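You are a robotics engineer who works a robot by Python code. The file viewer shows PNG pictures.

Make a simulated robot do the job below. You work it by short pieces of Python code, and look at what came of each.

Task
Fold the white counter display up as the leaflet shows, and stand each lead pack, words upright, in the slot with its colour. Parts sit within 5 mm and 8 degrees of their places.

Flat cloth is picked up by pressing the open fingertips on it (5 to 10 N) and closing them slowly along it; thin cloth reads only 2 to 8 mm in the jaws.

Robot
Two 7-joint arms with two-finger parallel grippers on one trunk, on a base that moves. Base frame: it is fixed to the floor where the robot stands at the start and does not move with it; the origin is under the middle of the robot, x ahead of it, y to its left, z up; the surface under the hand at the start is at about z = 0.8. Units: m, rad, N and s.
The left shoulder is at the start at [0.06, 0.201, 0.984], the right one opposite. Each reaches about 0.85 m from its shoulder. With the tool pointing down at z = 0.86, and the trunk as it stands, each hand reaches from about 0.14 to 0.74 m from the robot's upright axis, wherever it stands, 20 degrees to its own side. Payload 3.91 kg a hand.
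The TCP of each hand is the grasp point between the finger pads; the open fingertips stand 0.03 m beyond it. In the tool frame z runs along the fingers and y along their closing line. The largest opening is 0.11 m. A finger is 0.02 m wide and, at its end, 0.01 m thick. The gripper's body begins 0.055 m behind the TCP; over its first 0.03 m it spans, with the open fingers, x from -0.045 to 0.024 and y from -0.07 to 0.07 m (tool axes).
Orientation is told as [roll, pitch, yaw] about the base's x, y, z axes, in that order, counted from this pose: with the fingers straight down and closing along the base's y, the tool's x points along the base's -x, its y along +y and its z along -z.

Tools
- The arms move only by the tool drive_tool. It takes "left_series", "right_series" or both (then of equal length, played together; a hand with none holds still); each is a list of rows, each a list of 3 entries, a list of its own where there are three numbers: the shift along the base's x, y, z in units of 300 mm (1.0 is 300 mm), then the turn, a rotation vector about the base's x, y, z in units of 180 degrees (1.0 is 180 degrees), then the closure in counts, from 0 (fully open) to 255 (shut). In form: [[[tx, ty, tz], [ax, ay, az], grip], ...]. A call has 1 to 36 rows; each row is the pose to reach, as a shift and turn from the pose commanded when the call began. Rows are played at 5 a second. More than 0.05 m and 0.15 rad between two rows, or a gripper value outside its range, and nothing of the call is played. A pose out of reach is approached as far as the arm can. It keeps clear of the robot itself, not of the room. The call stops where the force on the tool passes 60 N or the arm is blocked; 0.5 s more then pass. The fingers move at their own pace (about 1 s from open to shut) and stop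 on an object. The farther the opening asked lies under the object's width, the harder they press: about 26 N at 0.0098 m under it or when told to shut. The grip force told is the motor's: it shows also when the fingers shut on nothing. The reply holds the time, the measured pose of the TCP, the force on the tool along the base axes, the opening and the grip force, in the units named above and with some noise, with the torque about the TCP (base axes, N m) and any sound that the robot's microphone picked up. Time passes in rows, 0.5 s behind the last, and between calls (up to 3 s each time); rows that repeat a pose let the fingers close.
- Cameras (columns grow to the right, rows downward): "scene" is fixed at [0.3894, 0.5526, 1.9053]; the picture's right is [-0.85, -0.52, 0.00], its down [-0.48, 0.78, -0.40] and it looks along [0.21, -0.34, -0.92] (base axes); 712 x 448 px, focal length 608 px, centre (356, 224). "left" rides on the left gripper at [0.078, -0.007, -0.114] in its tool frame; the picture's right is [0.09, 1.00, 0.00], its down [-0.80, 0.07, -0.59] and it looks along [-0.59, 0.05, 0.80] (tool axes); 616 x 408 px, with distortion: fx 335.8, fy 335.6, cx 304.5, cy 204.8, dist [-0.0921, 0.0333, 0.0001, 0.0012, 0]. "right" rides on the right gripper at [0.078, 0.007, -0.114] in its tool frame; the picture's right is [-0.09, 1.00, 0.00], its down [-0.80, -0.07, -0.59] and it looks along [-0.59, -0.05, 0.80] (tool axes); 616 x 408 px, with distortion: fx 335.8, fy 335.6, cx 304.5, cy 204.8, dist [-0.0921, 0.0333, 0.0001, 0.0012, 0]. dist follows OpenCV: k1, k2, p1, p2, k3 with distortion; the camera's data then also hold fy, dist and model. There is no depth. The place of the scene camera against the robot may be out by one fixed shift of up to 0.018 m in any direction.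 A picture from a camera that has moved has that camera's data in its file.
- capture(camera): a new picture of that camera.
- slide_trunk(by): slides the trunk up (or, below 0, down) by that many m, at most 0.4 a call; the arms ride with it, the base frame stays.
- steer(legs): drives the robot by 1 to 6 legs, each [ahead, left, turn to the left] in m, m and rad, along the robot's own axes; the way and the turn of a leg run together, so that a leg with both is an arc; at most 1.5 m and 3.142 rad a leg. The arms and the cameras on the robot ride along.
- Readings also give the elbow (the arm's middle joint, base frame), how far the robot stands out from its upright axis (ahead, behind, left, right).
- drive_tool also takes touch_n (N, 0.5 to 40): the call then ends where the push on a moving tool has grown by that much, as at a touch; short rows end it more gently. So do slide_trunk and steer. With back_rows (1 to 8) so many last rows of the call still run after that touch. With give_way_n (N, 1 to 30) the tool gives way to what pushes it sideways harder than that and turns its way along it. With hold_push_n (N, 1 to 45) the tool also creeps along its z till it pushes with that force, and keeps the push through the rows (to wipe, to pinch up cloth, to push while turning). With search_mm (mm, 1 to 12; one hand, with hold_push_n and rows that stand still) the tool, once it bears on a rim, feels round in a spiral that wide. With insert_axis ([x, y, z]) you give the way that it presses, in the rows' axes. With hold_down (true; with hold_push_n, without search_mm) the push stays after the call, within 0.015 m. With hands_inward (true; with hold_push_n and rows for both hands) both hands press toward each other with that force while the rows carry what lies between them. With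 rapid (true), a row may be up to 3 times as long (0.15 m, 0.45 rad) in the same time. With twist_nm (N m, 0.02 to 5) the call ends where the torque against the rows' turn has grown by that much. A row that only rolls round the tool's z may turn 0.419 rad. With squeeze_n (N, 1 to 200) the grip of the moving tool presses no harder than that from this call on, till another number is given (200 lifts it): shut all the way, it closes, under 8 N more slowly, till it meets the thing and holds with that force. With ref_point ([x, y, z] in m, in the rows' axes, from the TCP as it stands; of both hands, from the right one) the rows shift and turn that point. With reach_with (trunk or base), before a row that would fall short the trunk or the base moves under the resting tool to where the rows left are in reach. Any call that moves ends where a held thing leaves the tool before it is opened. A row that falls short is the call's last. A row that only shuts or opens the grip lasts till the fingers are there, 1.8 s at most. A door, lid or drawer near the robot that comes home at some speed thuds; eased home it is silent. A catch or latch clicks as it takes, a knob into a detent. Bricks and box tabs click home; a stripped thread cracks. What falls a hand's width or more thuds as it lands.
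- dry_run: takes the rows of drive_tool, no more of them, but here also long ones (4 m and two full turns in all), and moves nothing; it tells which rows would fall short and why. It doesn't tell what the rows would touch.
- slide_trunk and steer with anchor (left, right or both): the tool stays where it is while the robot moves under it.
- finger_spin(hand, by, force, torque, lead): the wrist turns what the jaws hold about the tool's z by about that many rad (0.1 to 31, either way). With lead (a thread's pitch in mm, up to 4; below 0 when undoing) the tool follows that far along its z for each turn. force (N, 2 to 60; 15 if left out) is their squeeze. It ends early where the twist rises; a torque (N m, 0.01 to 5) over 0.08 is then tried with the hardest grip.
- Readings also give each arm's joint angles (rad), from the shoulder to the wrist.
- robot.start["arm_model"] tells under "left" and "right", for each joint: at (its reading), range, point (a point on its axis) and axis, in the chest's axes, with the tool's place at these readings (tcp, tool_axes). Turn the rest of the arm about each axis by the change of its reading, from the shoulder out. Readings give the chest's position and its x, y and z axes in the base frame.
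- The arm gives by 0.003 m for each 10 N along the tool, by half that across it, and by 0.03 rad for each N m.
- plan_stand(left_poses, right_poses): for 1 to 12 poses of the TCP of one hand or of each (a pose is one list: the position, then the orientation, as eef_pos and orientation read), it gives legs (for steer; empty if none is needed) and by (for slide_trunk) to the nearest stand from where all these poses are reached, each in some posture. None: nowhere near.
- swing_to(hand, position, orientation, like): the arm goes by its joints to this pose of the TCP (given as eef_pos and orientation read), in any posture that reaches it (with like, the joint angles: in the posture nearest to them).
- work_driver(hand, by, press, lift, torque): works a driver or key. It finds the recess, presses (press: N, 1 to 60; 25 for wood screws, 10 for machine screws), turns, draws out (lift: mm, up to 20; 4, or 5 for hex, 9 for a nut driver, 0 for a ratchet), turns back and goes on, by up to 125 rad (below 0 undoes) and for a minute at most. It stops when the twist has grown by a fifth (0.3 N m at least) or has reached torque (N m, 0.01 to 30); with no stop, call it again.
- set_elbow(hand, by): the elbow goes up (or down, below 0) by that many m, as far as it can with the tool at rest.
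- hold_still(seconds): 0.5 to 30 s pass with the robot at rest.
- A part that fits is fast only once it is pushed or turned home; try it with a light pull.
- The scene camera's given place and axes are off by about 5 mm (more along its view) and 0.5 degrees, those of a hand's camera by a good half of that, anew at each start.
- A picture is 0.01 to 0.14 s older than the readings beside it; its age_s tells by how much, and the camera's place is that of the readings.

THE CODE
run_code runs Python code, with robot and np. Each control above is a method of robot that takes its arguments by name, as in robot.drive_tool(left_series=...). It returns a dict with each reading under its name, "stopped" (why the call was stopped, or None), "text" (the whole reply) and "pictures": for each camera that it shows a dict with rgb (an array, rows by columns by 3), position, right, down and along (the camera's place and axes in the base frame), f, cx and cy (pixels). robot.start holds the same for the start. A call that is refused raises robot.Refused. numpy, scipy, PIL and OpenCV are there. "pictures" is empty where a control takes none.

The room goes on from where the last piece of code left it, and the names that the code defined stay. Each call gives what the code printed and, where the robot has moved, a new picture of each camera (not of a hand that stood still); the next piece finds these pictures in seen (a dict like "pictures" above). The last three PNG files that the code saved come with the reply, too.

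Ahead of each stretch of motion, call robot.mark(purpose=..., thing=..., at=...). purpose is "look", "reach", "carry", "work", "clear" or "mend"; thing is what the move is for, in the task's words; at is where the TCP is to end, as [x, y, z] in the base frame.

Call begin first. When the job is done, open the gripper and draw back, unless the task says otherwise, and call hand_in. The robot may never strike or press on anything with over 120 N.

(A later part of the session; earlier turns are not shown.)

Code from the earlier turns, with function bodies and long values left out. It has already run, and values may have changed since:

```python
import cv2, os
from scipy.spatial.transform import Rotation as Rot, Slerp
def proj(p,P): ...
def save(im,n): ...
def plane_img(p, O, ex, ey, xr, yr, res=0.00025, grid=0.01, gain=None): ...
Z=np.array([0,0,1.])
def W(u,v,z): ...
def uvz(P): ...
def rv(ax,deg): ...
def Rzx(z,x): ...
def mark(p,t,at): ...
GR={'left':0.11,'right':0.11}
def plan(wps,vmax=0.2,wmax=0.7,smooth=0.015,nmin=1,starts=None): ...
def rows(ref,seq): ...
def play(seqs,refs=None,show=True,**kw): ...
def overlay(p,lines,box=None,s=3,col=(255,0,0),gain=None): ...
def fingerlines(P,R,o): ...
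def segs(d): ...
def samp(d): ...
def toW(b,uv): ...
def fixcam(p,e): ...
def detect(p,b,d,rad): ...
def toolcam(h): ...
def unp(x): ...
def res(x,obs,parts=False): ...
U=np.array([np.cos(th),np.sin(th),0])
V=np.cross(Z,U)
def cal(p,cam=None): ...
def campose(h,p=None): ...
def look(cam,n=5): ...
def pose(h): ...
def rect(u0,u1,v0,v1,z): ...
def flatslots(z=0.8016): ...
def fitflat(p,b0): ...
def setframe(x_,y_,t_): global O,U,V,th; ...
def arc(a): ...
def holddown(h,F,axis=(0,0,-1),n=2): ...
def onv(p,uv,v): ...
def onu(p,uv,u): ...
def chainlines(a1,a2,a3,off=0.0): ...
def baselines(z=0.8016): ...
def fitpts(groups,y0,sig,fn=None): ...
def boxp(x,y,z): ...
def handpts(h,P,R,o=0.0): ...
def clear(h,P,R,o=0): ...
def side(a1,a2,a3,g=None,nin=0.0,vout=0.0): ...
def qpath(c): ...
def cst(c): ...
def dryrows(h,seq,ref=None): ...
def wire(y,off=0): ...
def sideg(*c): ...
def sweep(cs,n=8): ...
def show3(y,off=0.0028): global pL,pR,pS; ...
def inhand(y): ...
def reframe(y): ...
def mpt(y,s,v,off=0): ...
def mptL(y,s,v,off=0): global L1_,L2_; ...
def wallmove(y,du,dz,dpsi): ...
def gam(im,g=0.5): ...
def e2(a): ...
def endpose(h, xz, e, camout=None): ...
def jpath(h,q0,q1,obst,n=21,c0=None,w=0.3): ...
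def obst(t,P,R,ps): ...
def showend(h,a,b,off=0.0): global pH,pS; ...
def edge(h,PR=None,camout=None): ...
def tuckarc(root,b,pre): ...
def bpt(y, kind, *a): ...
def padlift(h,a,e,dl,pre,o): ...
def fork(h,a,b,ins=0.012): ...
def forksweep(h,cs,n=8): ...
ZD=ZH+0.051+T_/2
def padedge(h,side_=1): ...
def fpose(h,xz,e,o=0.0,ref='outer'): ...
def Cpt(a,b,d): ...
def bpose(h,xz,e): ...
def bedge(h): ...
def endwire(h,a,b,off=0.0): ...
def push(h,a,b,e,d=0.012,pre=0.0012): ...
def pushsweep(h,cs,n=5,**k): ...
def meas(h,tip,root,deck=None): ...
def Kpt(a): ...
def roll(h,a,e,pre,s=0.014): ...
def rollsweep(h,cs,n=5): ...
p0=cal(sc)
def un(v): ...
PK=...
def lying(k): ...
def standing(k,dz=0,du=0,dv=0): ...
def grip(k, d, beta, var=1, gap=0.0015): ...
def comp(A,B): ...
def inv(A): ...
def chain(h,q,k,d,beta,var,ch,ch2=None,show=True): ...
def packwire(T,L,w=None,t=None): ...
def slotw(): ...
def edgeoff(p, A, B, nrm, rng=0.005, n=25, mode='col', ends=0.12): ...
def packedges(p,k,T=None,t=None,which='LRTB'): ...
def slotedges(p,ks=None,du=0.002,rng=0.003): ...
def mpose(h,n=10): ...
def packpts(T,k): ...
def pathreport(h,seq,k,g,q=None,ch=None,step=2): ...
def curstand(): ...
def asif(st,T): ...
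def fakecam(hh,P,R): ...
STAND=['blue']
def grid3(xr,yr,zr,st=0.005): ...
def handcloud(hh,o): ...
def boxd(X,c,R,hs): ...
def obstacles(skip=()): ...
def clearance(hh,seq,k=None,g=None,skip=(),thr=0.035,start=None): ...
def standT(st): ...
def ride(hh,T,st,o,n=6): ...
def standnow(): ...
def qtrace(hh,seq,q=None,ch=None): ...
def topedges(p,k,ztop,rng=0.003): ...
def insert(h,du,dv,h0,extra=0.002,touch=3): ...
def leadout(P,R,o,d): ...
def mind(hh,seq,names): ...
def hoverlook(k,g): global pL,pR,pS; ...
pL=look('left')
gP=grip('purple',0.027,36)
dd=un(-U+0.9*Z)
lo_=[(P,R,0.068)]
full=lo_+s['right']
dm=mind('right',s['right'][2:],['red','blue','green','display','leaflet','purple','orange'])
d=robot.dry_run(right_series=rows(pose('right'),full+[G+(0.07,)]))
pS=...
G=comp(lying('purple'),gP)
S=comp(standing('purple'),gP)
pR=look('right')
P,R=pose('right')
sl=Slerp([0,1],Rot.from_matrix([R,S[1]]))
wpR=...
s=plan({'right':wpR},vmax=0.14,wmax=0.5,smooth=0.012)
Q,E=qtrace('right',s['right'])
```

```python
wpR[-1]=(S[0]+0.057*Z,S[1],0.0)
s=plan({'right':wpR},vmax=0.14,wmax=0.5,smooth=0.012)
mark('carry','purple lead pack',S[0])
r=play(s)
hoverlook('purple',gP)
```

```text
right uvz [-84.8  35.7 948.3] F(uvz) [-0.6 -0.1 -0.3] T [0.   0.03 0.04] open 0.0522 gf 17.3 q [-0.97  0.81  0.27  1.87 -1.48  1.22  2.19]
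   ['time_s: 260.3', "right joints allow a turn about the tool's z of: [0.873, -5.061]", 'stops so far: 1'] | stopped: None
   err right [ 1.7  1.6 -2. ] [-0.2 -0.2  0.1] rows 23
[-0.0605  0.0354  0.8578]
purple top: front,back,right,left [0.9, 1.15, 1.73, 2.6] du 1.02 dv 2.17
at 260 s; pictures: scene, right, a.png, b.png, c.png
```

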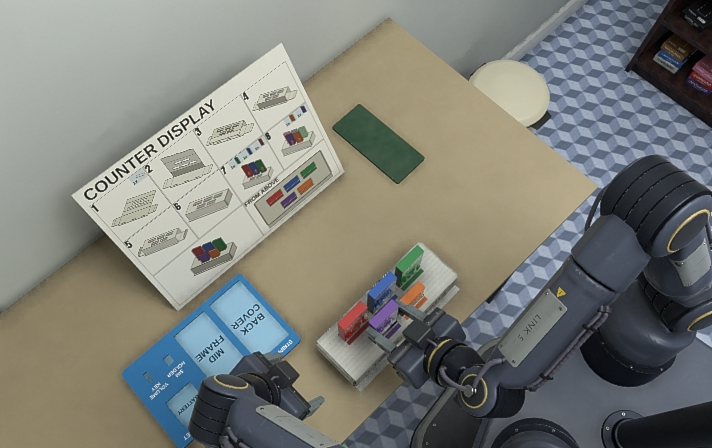

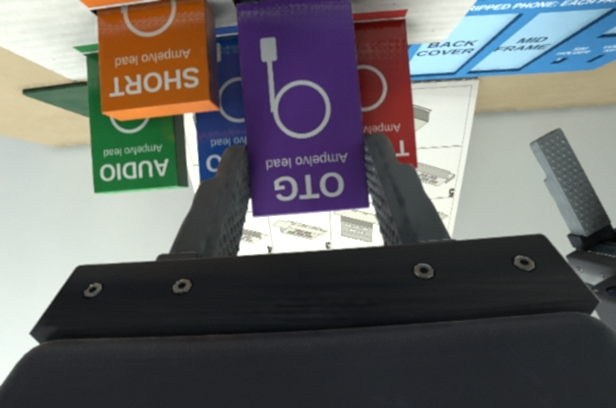

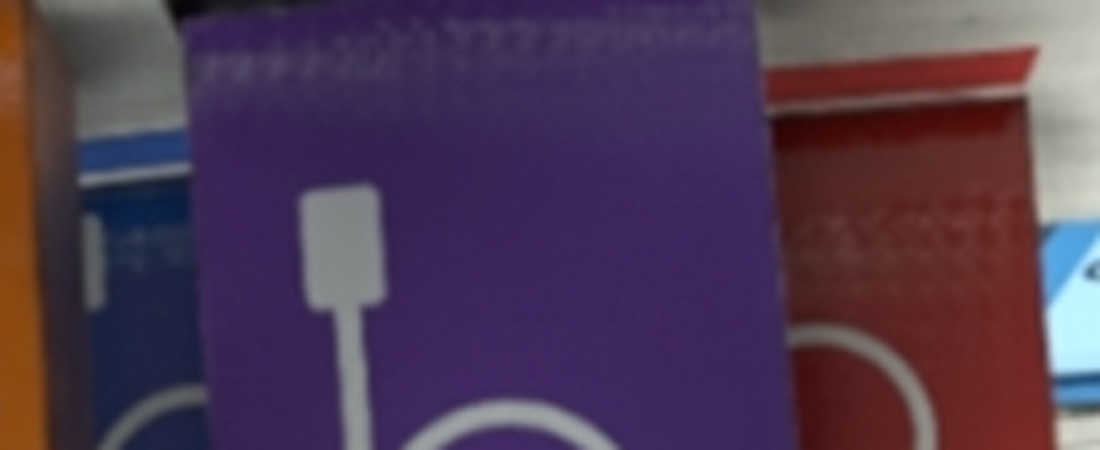

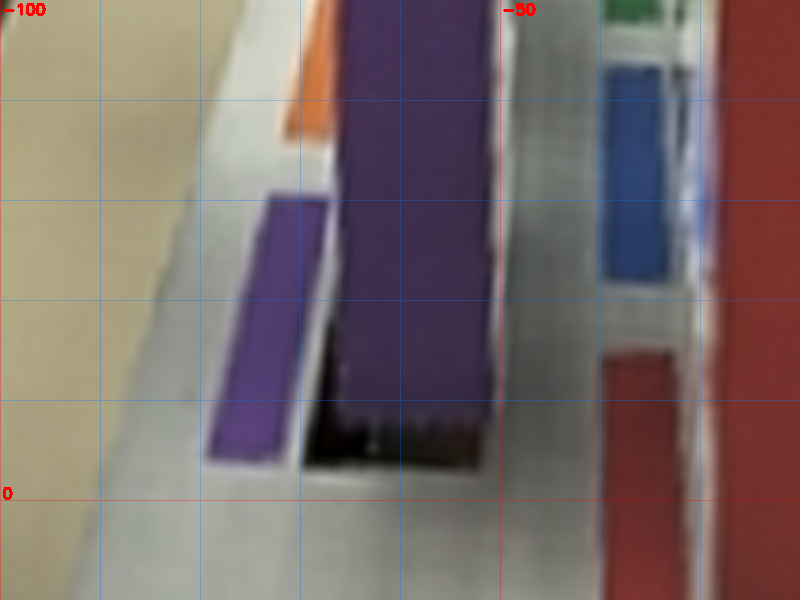

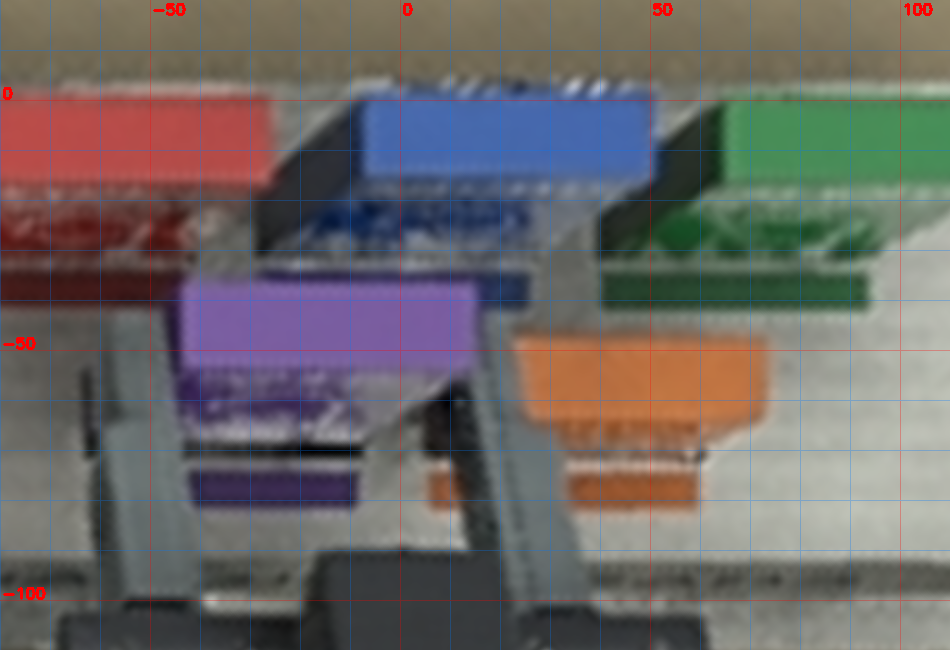

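```python
mark('carry','purple lead pack',S[0])
r=insert('right',-0.0022,-0.0013,0.0039)
print(uvz(S[0]))
pS=look('scene');pL=look('left');pR=look('right')
save(plane_img(pR,W(PK['purple']['slot'][0]-0.0078,0,0.85),-V,Z,(-0.09,0.07),(-0.005,0.07),res=0.00016),'a.png')
save(plane_img(pL,W(0,PK['purple']['slot'][1]+0.0265,0.85),U,Z,(-0.10,-0.02),(-0.01,0.07),res=0.00015),'b.png')
for k in PK: topedges(pS,k,0.8026+PK[k]['L'])
```

```text
right uvz [-87.1  32.5 895.1] F(uvz) [-0.2 -0.9 -0.3] T [-0.    0.01  0.04] open 0.0522 gf 18.3 q [-0.98  0.93  0.23  1.91 -1.57  1.18  2.36]
   ['time_s: 264.2', "right joints allow a turn about the tool's z of: [0.524, -5.236]", 'stops so far: 1', "stopped in row 16 (right hand): the force on the tool changed by as much as was asked; the commanded pose now lies on the row's line, as far along as the tool got"] | stopped: stopped in row 16 (right hand): the force on the tool changed by as much as was asked; the commanded pose now lies on the row's line, as far along as the tool got
   err right [ 1.6 -0.3  1.7] [-0.2 -0.3 -0. ] rows 16
[-0.0865  0.0341  0.8932]
red top: front,back,right,left [-1.4, -0.8, 1.48, 1.75] du -1.10 dv 1.61
orange top: front,back,right,left [-0.1, -0.1, 1.55, 2.2] du -0.10 dv 1.88
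blue top: front,back,right,left [-0.6, 0.25, -0.85, -0.15] du -0.17 dv -0.50
purple top: front,back,right,left [0.15, -0.8, 1.1, 0.95] du -0.33 dv 1.02
green top: front,back,right,left [-1.55, -1.0, 1.0, 1.6] du -1.27 dv 1.30
at 264 s; pictures: scene, right, a.png, b.png
```

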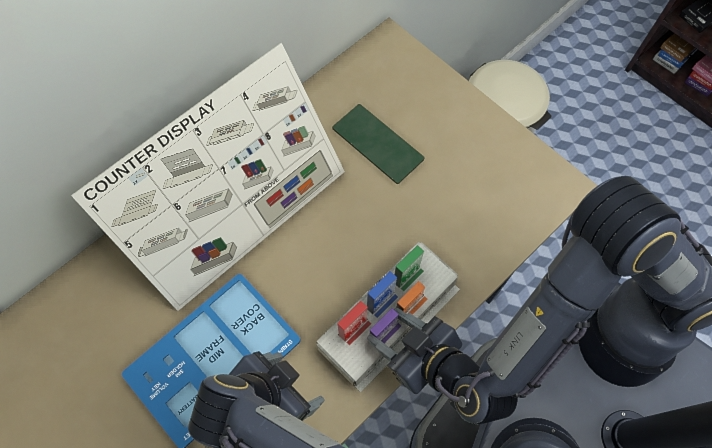

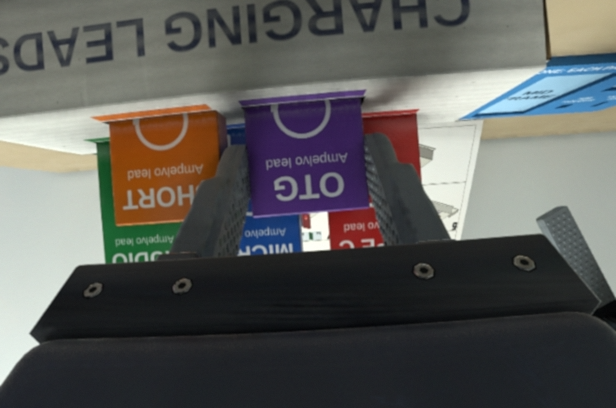

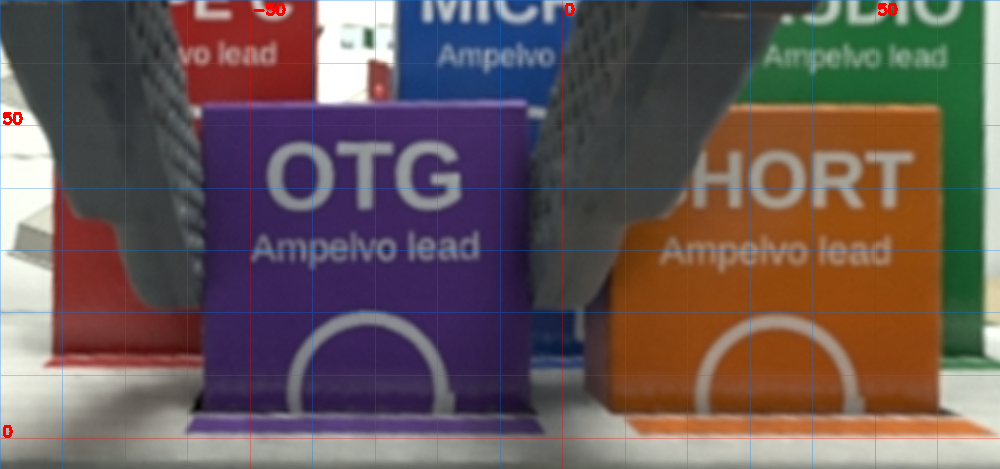

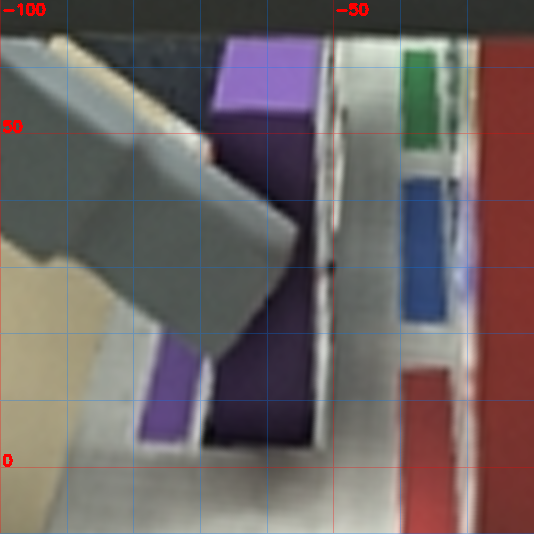

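```python
STAND.append('purple')
P,R=pose('right');PL,RL=pose('left')
dd=un(-U+0.8*Z);o=0.0572
lo_=[(P,R,o)]*2+[(P+dd*x,R,o) for x in (0.004,0.012,0.024)]
Re=Rzx(un(0.35*U+0.6*V-Z),un(-U-0.8*V));Pe=W(-0.11,-0.23,0.98)
print(np.round(proj(fakecam('right',Pe,Re),[W(-0.09,-0.133,0.8),W(0,-0.133,0.8),W(-0.09,0.133,0.8),W(-0.023,0.068,0.936),W(-0.023,-0.068,0.936)])))
sl=Slerp([0,1],Rot.from_matrix([R,Re]))
GR['right']=o
s=plan({'right':[(P+0.06*dd,R,o),(W(-0.13,-0.10,0.97),sl(0.45).as_matrix(),0.08),(Pe,Re,0.105)],'left':[(PL+0.05*Z+0.015*V,RL,0.085)]},smooth=0.012,vmax=0.15,wmax=0.5,starts={'right':lo_[-1][:2]})
GR['right']=0.0
full={'right':lo_+s['right'],'left':[(PL,RL,GR['left'])]*len(lo_)+s['left']}
Q,E=qtrace('right',full['right']);print(len(Q),'maxdq %.2f'%np.abs(np.diff(Q,axis=0)).max(),'min|q6| %.2f'%np.abs(Q[:,5]).min(),np.round(Q[-1],2),'%.3f'%E)
dm=mind('right',s['right'][1:],['red','blue','green','display','leaflet','purple','orange']);print(dm)
d=robot.dry_run(right_series=rows(pose('right'),full['right']),left_series=rows(pose('left'),full['left']));print(d['text'])
if dm>0.018 and 'every row' in d['text'] and np.abs(Q[:,5]).min()>0.2:
    mark('clear','purple lead pack',Pe)
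    r=play(full)
    pS=look('scene');pL=look('left');pR=look('right')
    for k in PK: topedges(pS,k,0.8026+PK[k]['L'])
    allw=sum([packwire(standing(k),PK[k]['L']) for k in PK],[])
    save(overlay(pS,[],box=(300,230,480,400),s=6),'a.png')
    save(overlay(pL,[],box=(190,60,400,260),s=5),'b.png')
    save(overlay(pR,[],box=(150,0,616,270),s=3),'c.png')
```

```text
[[321.  22.]
 [271.  95.]
 [471.  89.]
 [451. 201.]
 [377. 201.]]
19 maxdq 0.57 min|q6| 0.42 [-0.84 -0.21 -0.58  2.32 -0.07  0.64 -0.29] 0.000
0.030757417965247173
every row is in reach
right uvz [-110.9 -231.2  979.7] F(uvz) [-0.3 -0.3 -0.4] T [0.   0.   0.01] open 0.1039 gf 0.0 q [-0.65 -0.2  -0.42  2.32 -0.01  0.64 -0.36]
left uvz [-32.3 225.4 994.9] F(uvz) [0.4 1.1 0.4] T [ 0.02 -0.01  0.01] open 0.0845 gf 0.0 q [ 0.27  0.31 -0.04  1.47  0.08  1.42 -1.97]
   ['time_s: 269.2', "left joints allow a turn about the tool's z of: [1.047, -5.76]", "right joints allow a turn about the tool's z of: [3.665, -3.84]", 'stops so far: 1'] | stopped: None
   err right [-0.9 -1.2 -0.3] [-0.3 -0.   0.1] rows 18
   err left [ 0.5 -1.  -0.9] [ 0. -0. -0.] rows 18
red top: front,back,right,left [-1.22, -1.2, -0.85, -0.6] du -1.21 dv -0.72
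orange top: front,back,right,left [0.1, 0.0, -2.05, -2.1] du 0.05 dv -2.08
blue top: front,back,right,left [-0.5, 0.35, -2.05, -2.1] du -0.08 dv -2.08
purple top: front,back,right,left [0.43, -0.2, -1.05, -0.85] du 0.11 dv -0.95
green top: front,back,right,left [-1.55, -0.75, -1.25, -0.7] du -1.15 dv -0.97
at 269 s; pictures: scene, right, left, a.png, b.png, c.png
```

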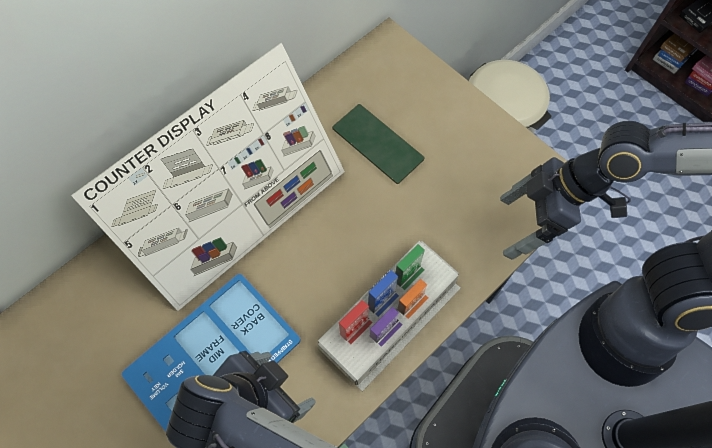

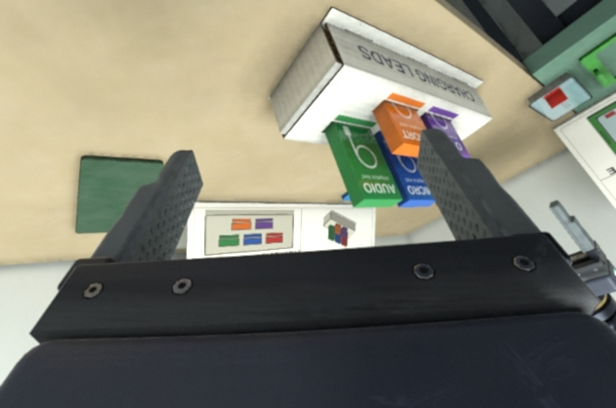

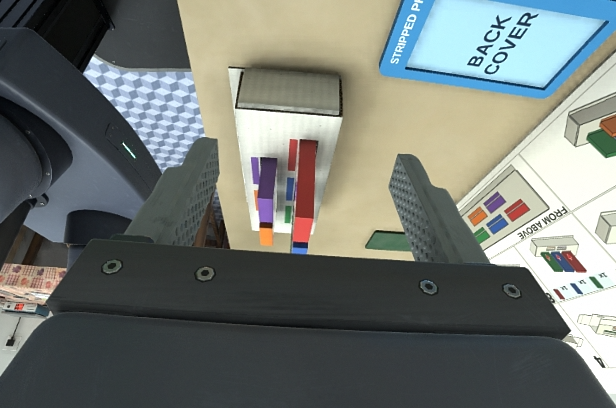

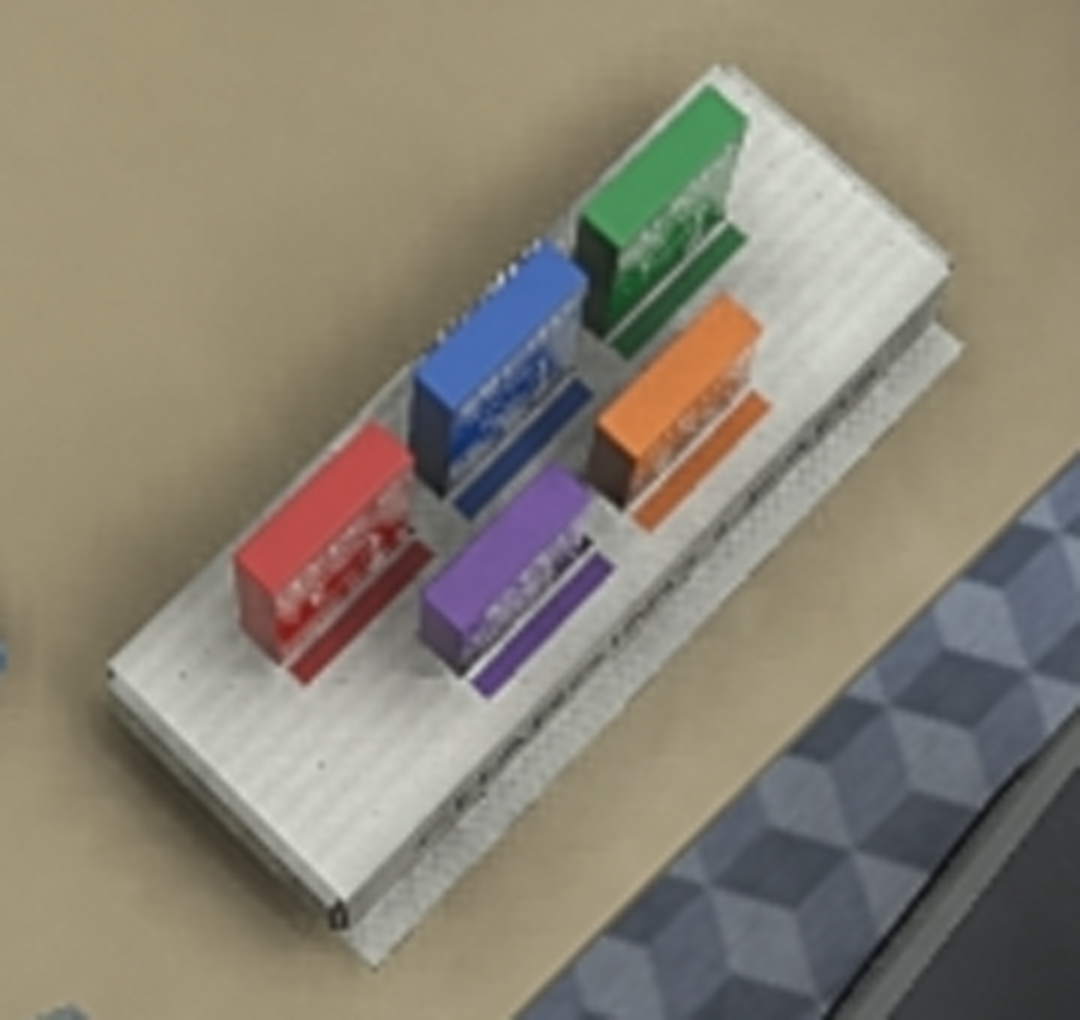

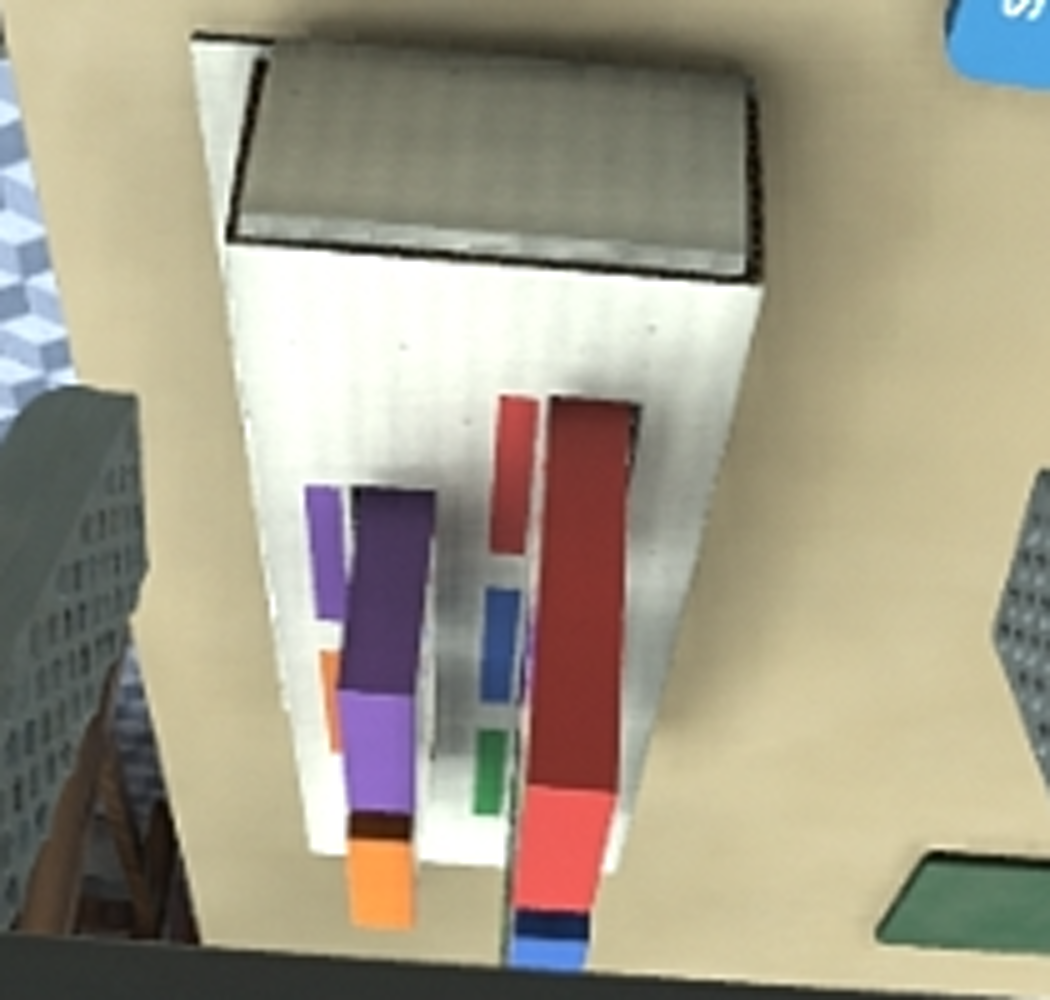

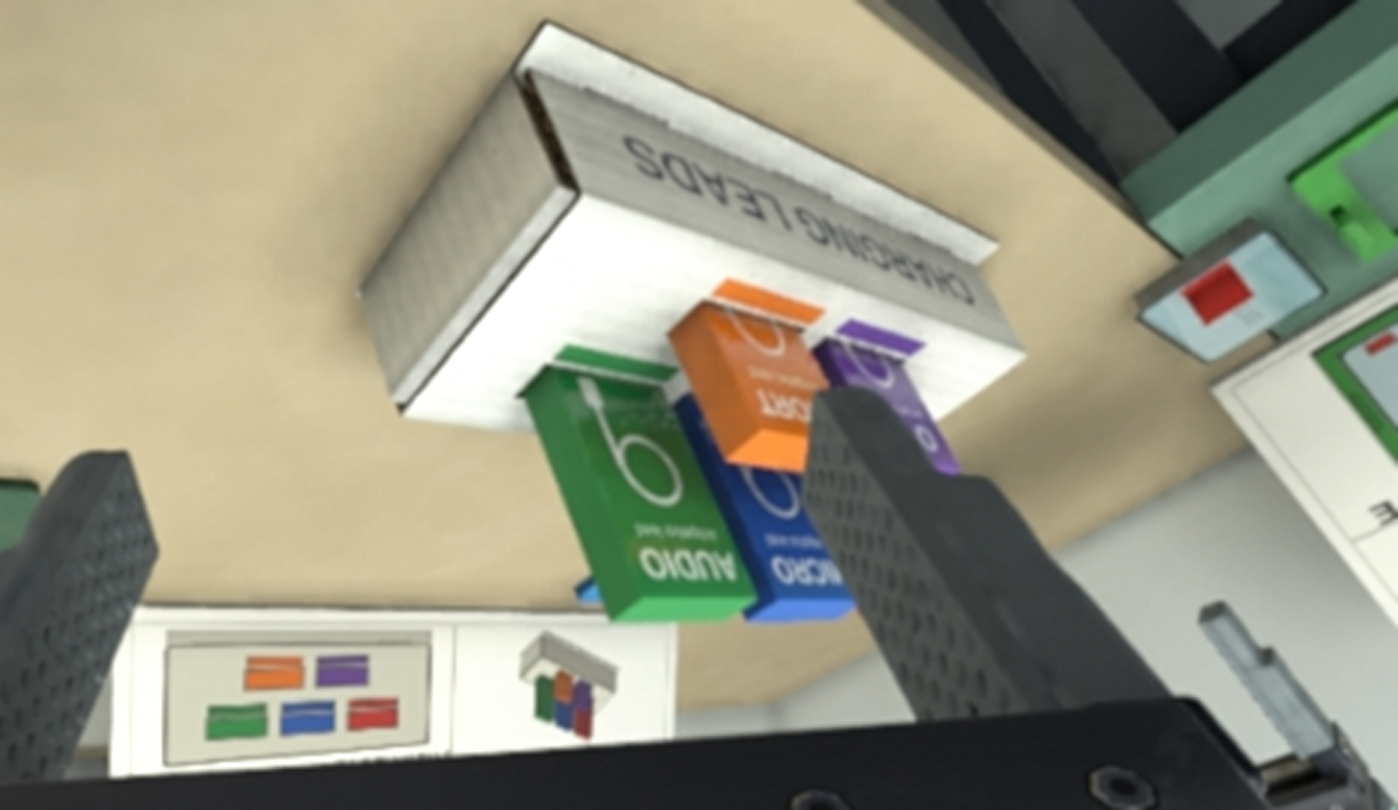

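```python
dv=-0.0026
a=plane_img(pL,W(0,0.131+dv,0.8),-U,Z,(-0.015,0.12),(-0.01,0.15),res=0.0002)
b=plane_img(pR,W(0,-0.131+dv,0.8),U,Z,(-0.12,0.015),(-0.01,0.15),res=0.0002)
save(np.hstack([a,b[:a.shape[0]]]),'a.png')
# end walls against upright and 8-degree-open outlines
def endw(g,ang):
    o=[]
    v0=g*0.1335+dv;v1=v0+g*0.047*np.cos(np.radians(ang));z1=0.8016+0.047*np.sin(np.radians(ang))
    return [[W(-0.087,v0,0.8016),W(0.0,v0,0.8016),W(0.0,v1,z1),W(-0.087,v1,z1),W(-0.087,v0,0.8016)]]
deck=[rect(-0.090,0.003,-0.130+dv,0.130+dv,ZD)]
i1=overlay(pL,endw(1,90)+endw(1,82)+deck,box=(220,55,360,135),s=6)
i2=overlay(pR,endw(-1,90)+endw(-1,82)+deck,box=(250,0,390,150),s=6)
save(np.vstack([i1,i2]),'b.png')
save(cv2.resize(cv2.addWeighted(p0['rgb'],0.5,pS['rgb'],0.5,0),None,fx=2,fy=2,interpolation=cv2.INTER_CUBIC),'c.png')
```

```text
at 269 s; pictures: a.png, b.png, c.png
```

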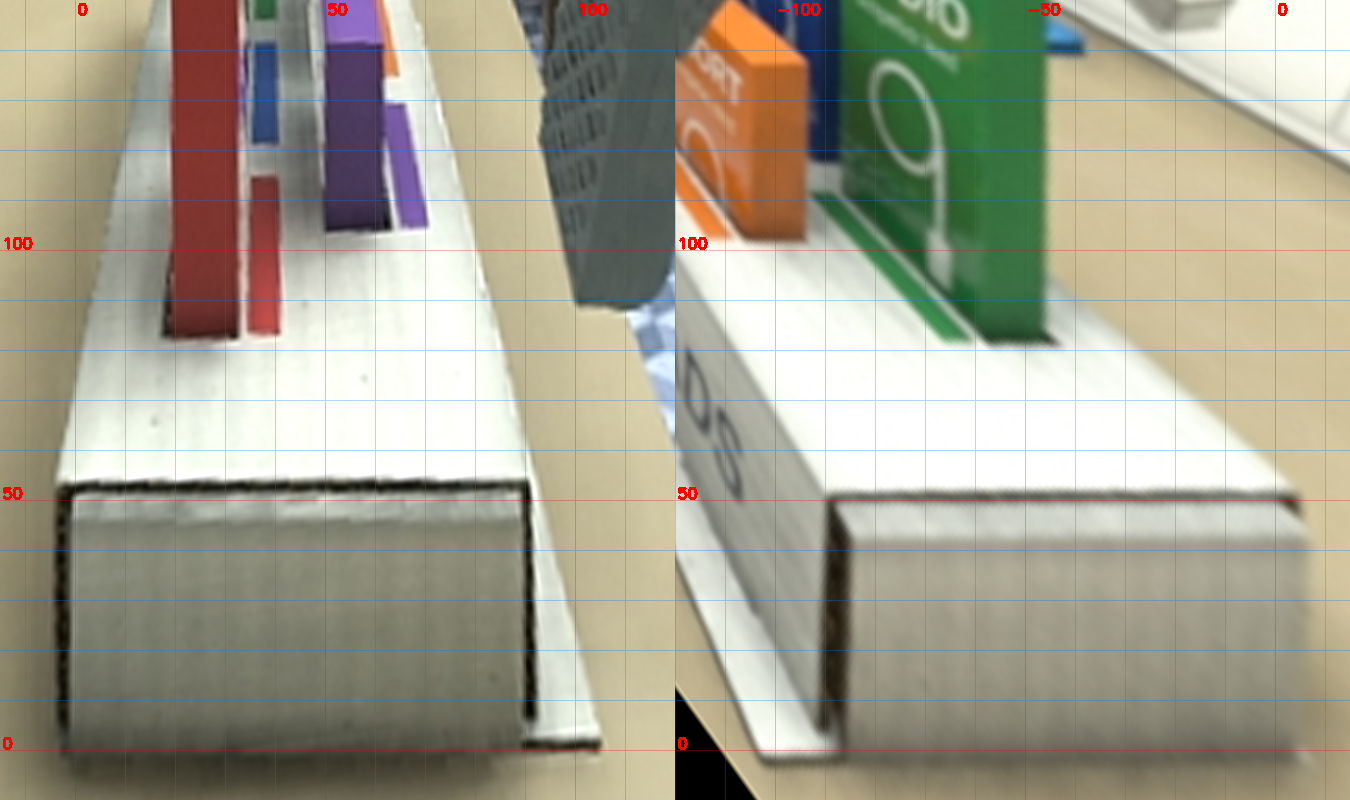

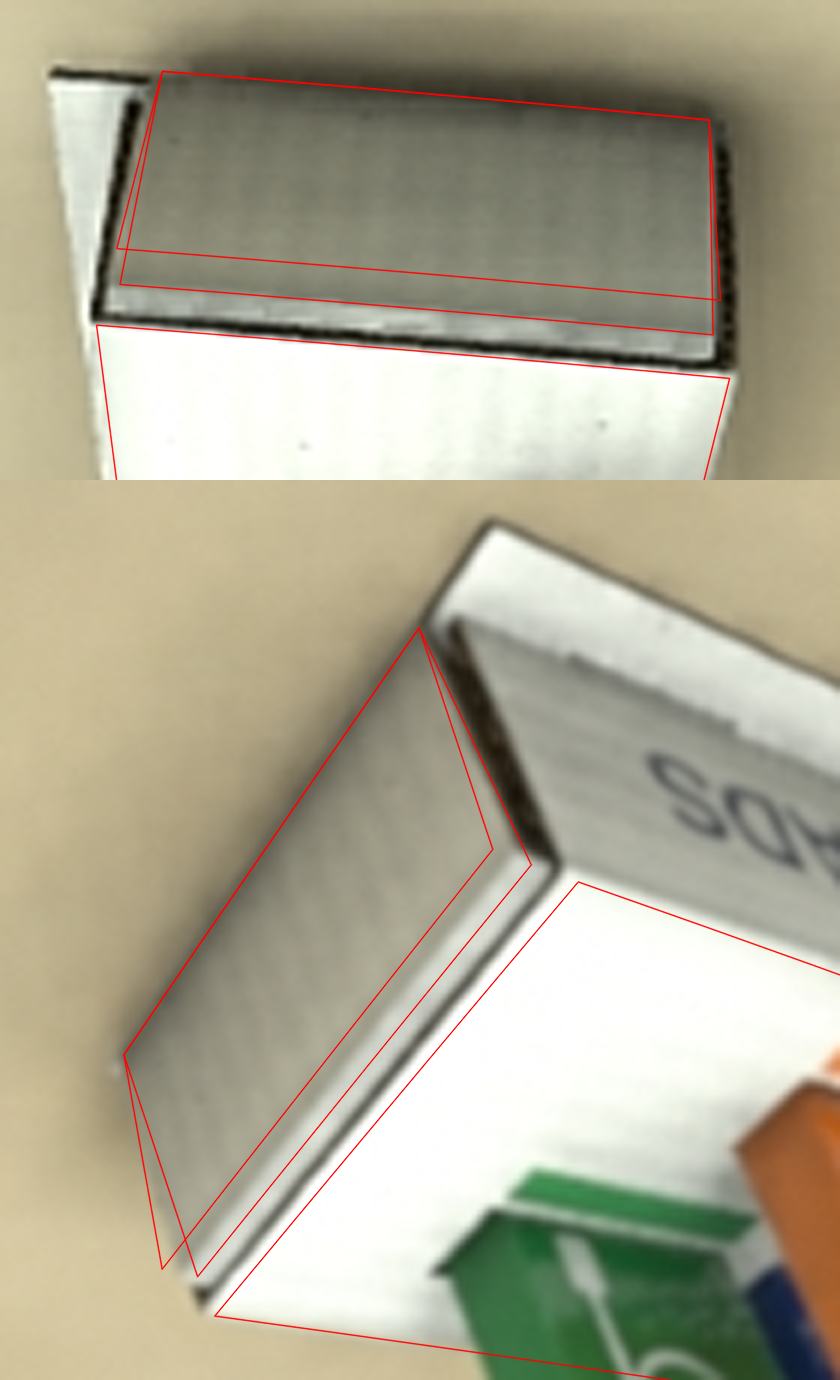

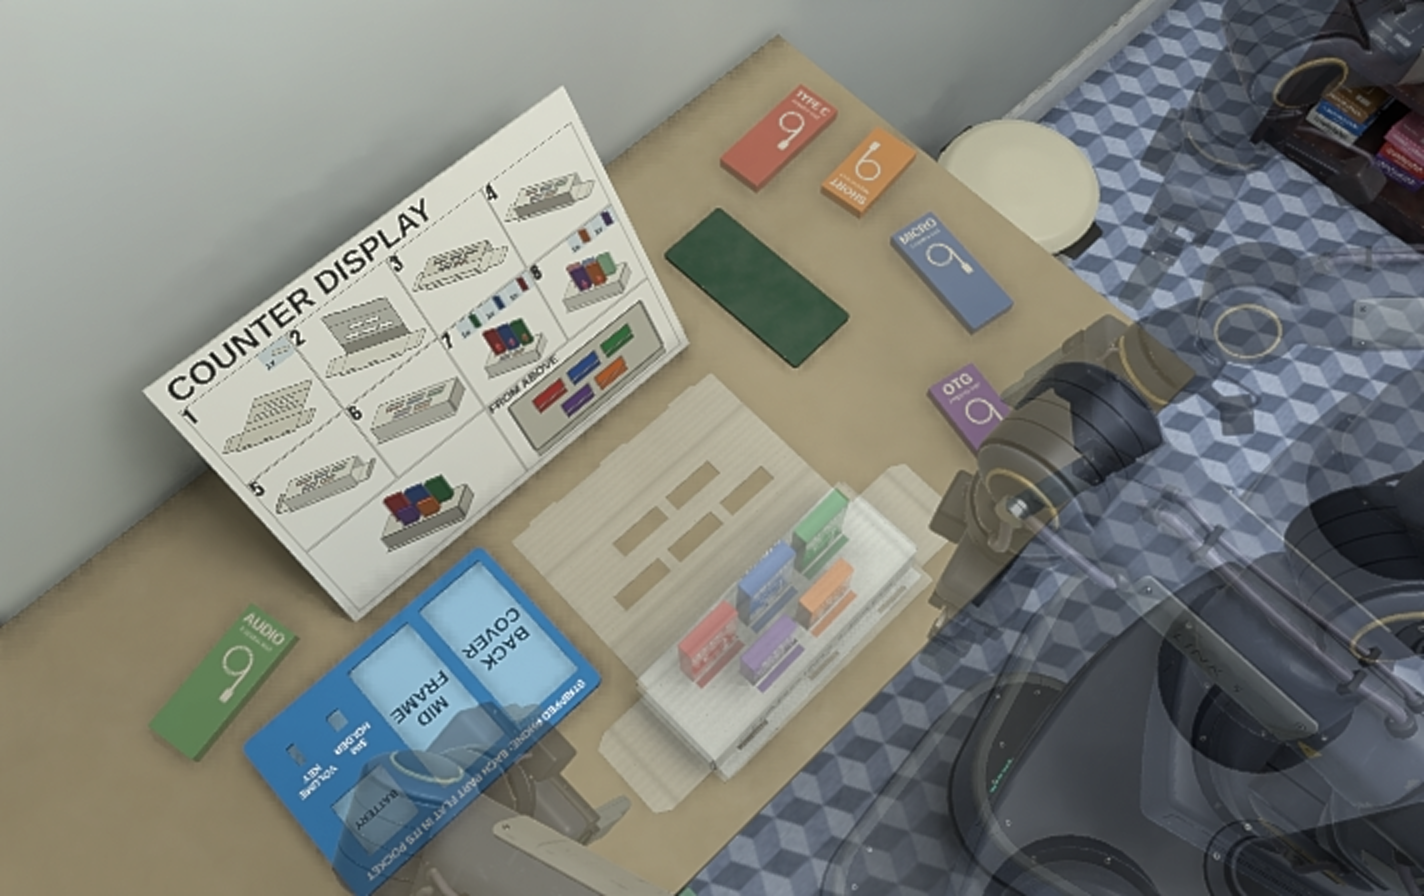

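Request:
hand_in()

```text
Handed in.
```

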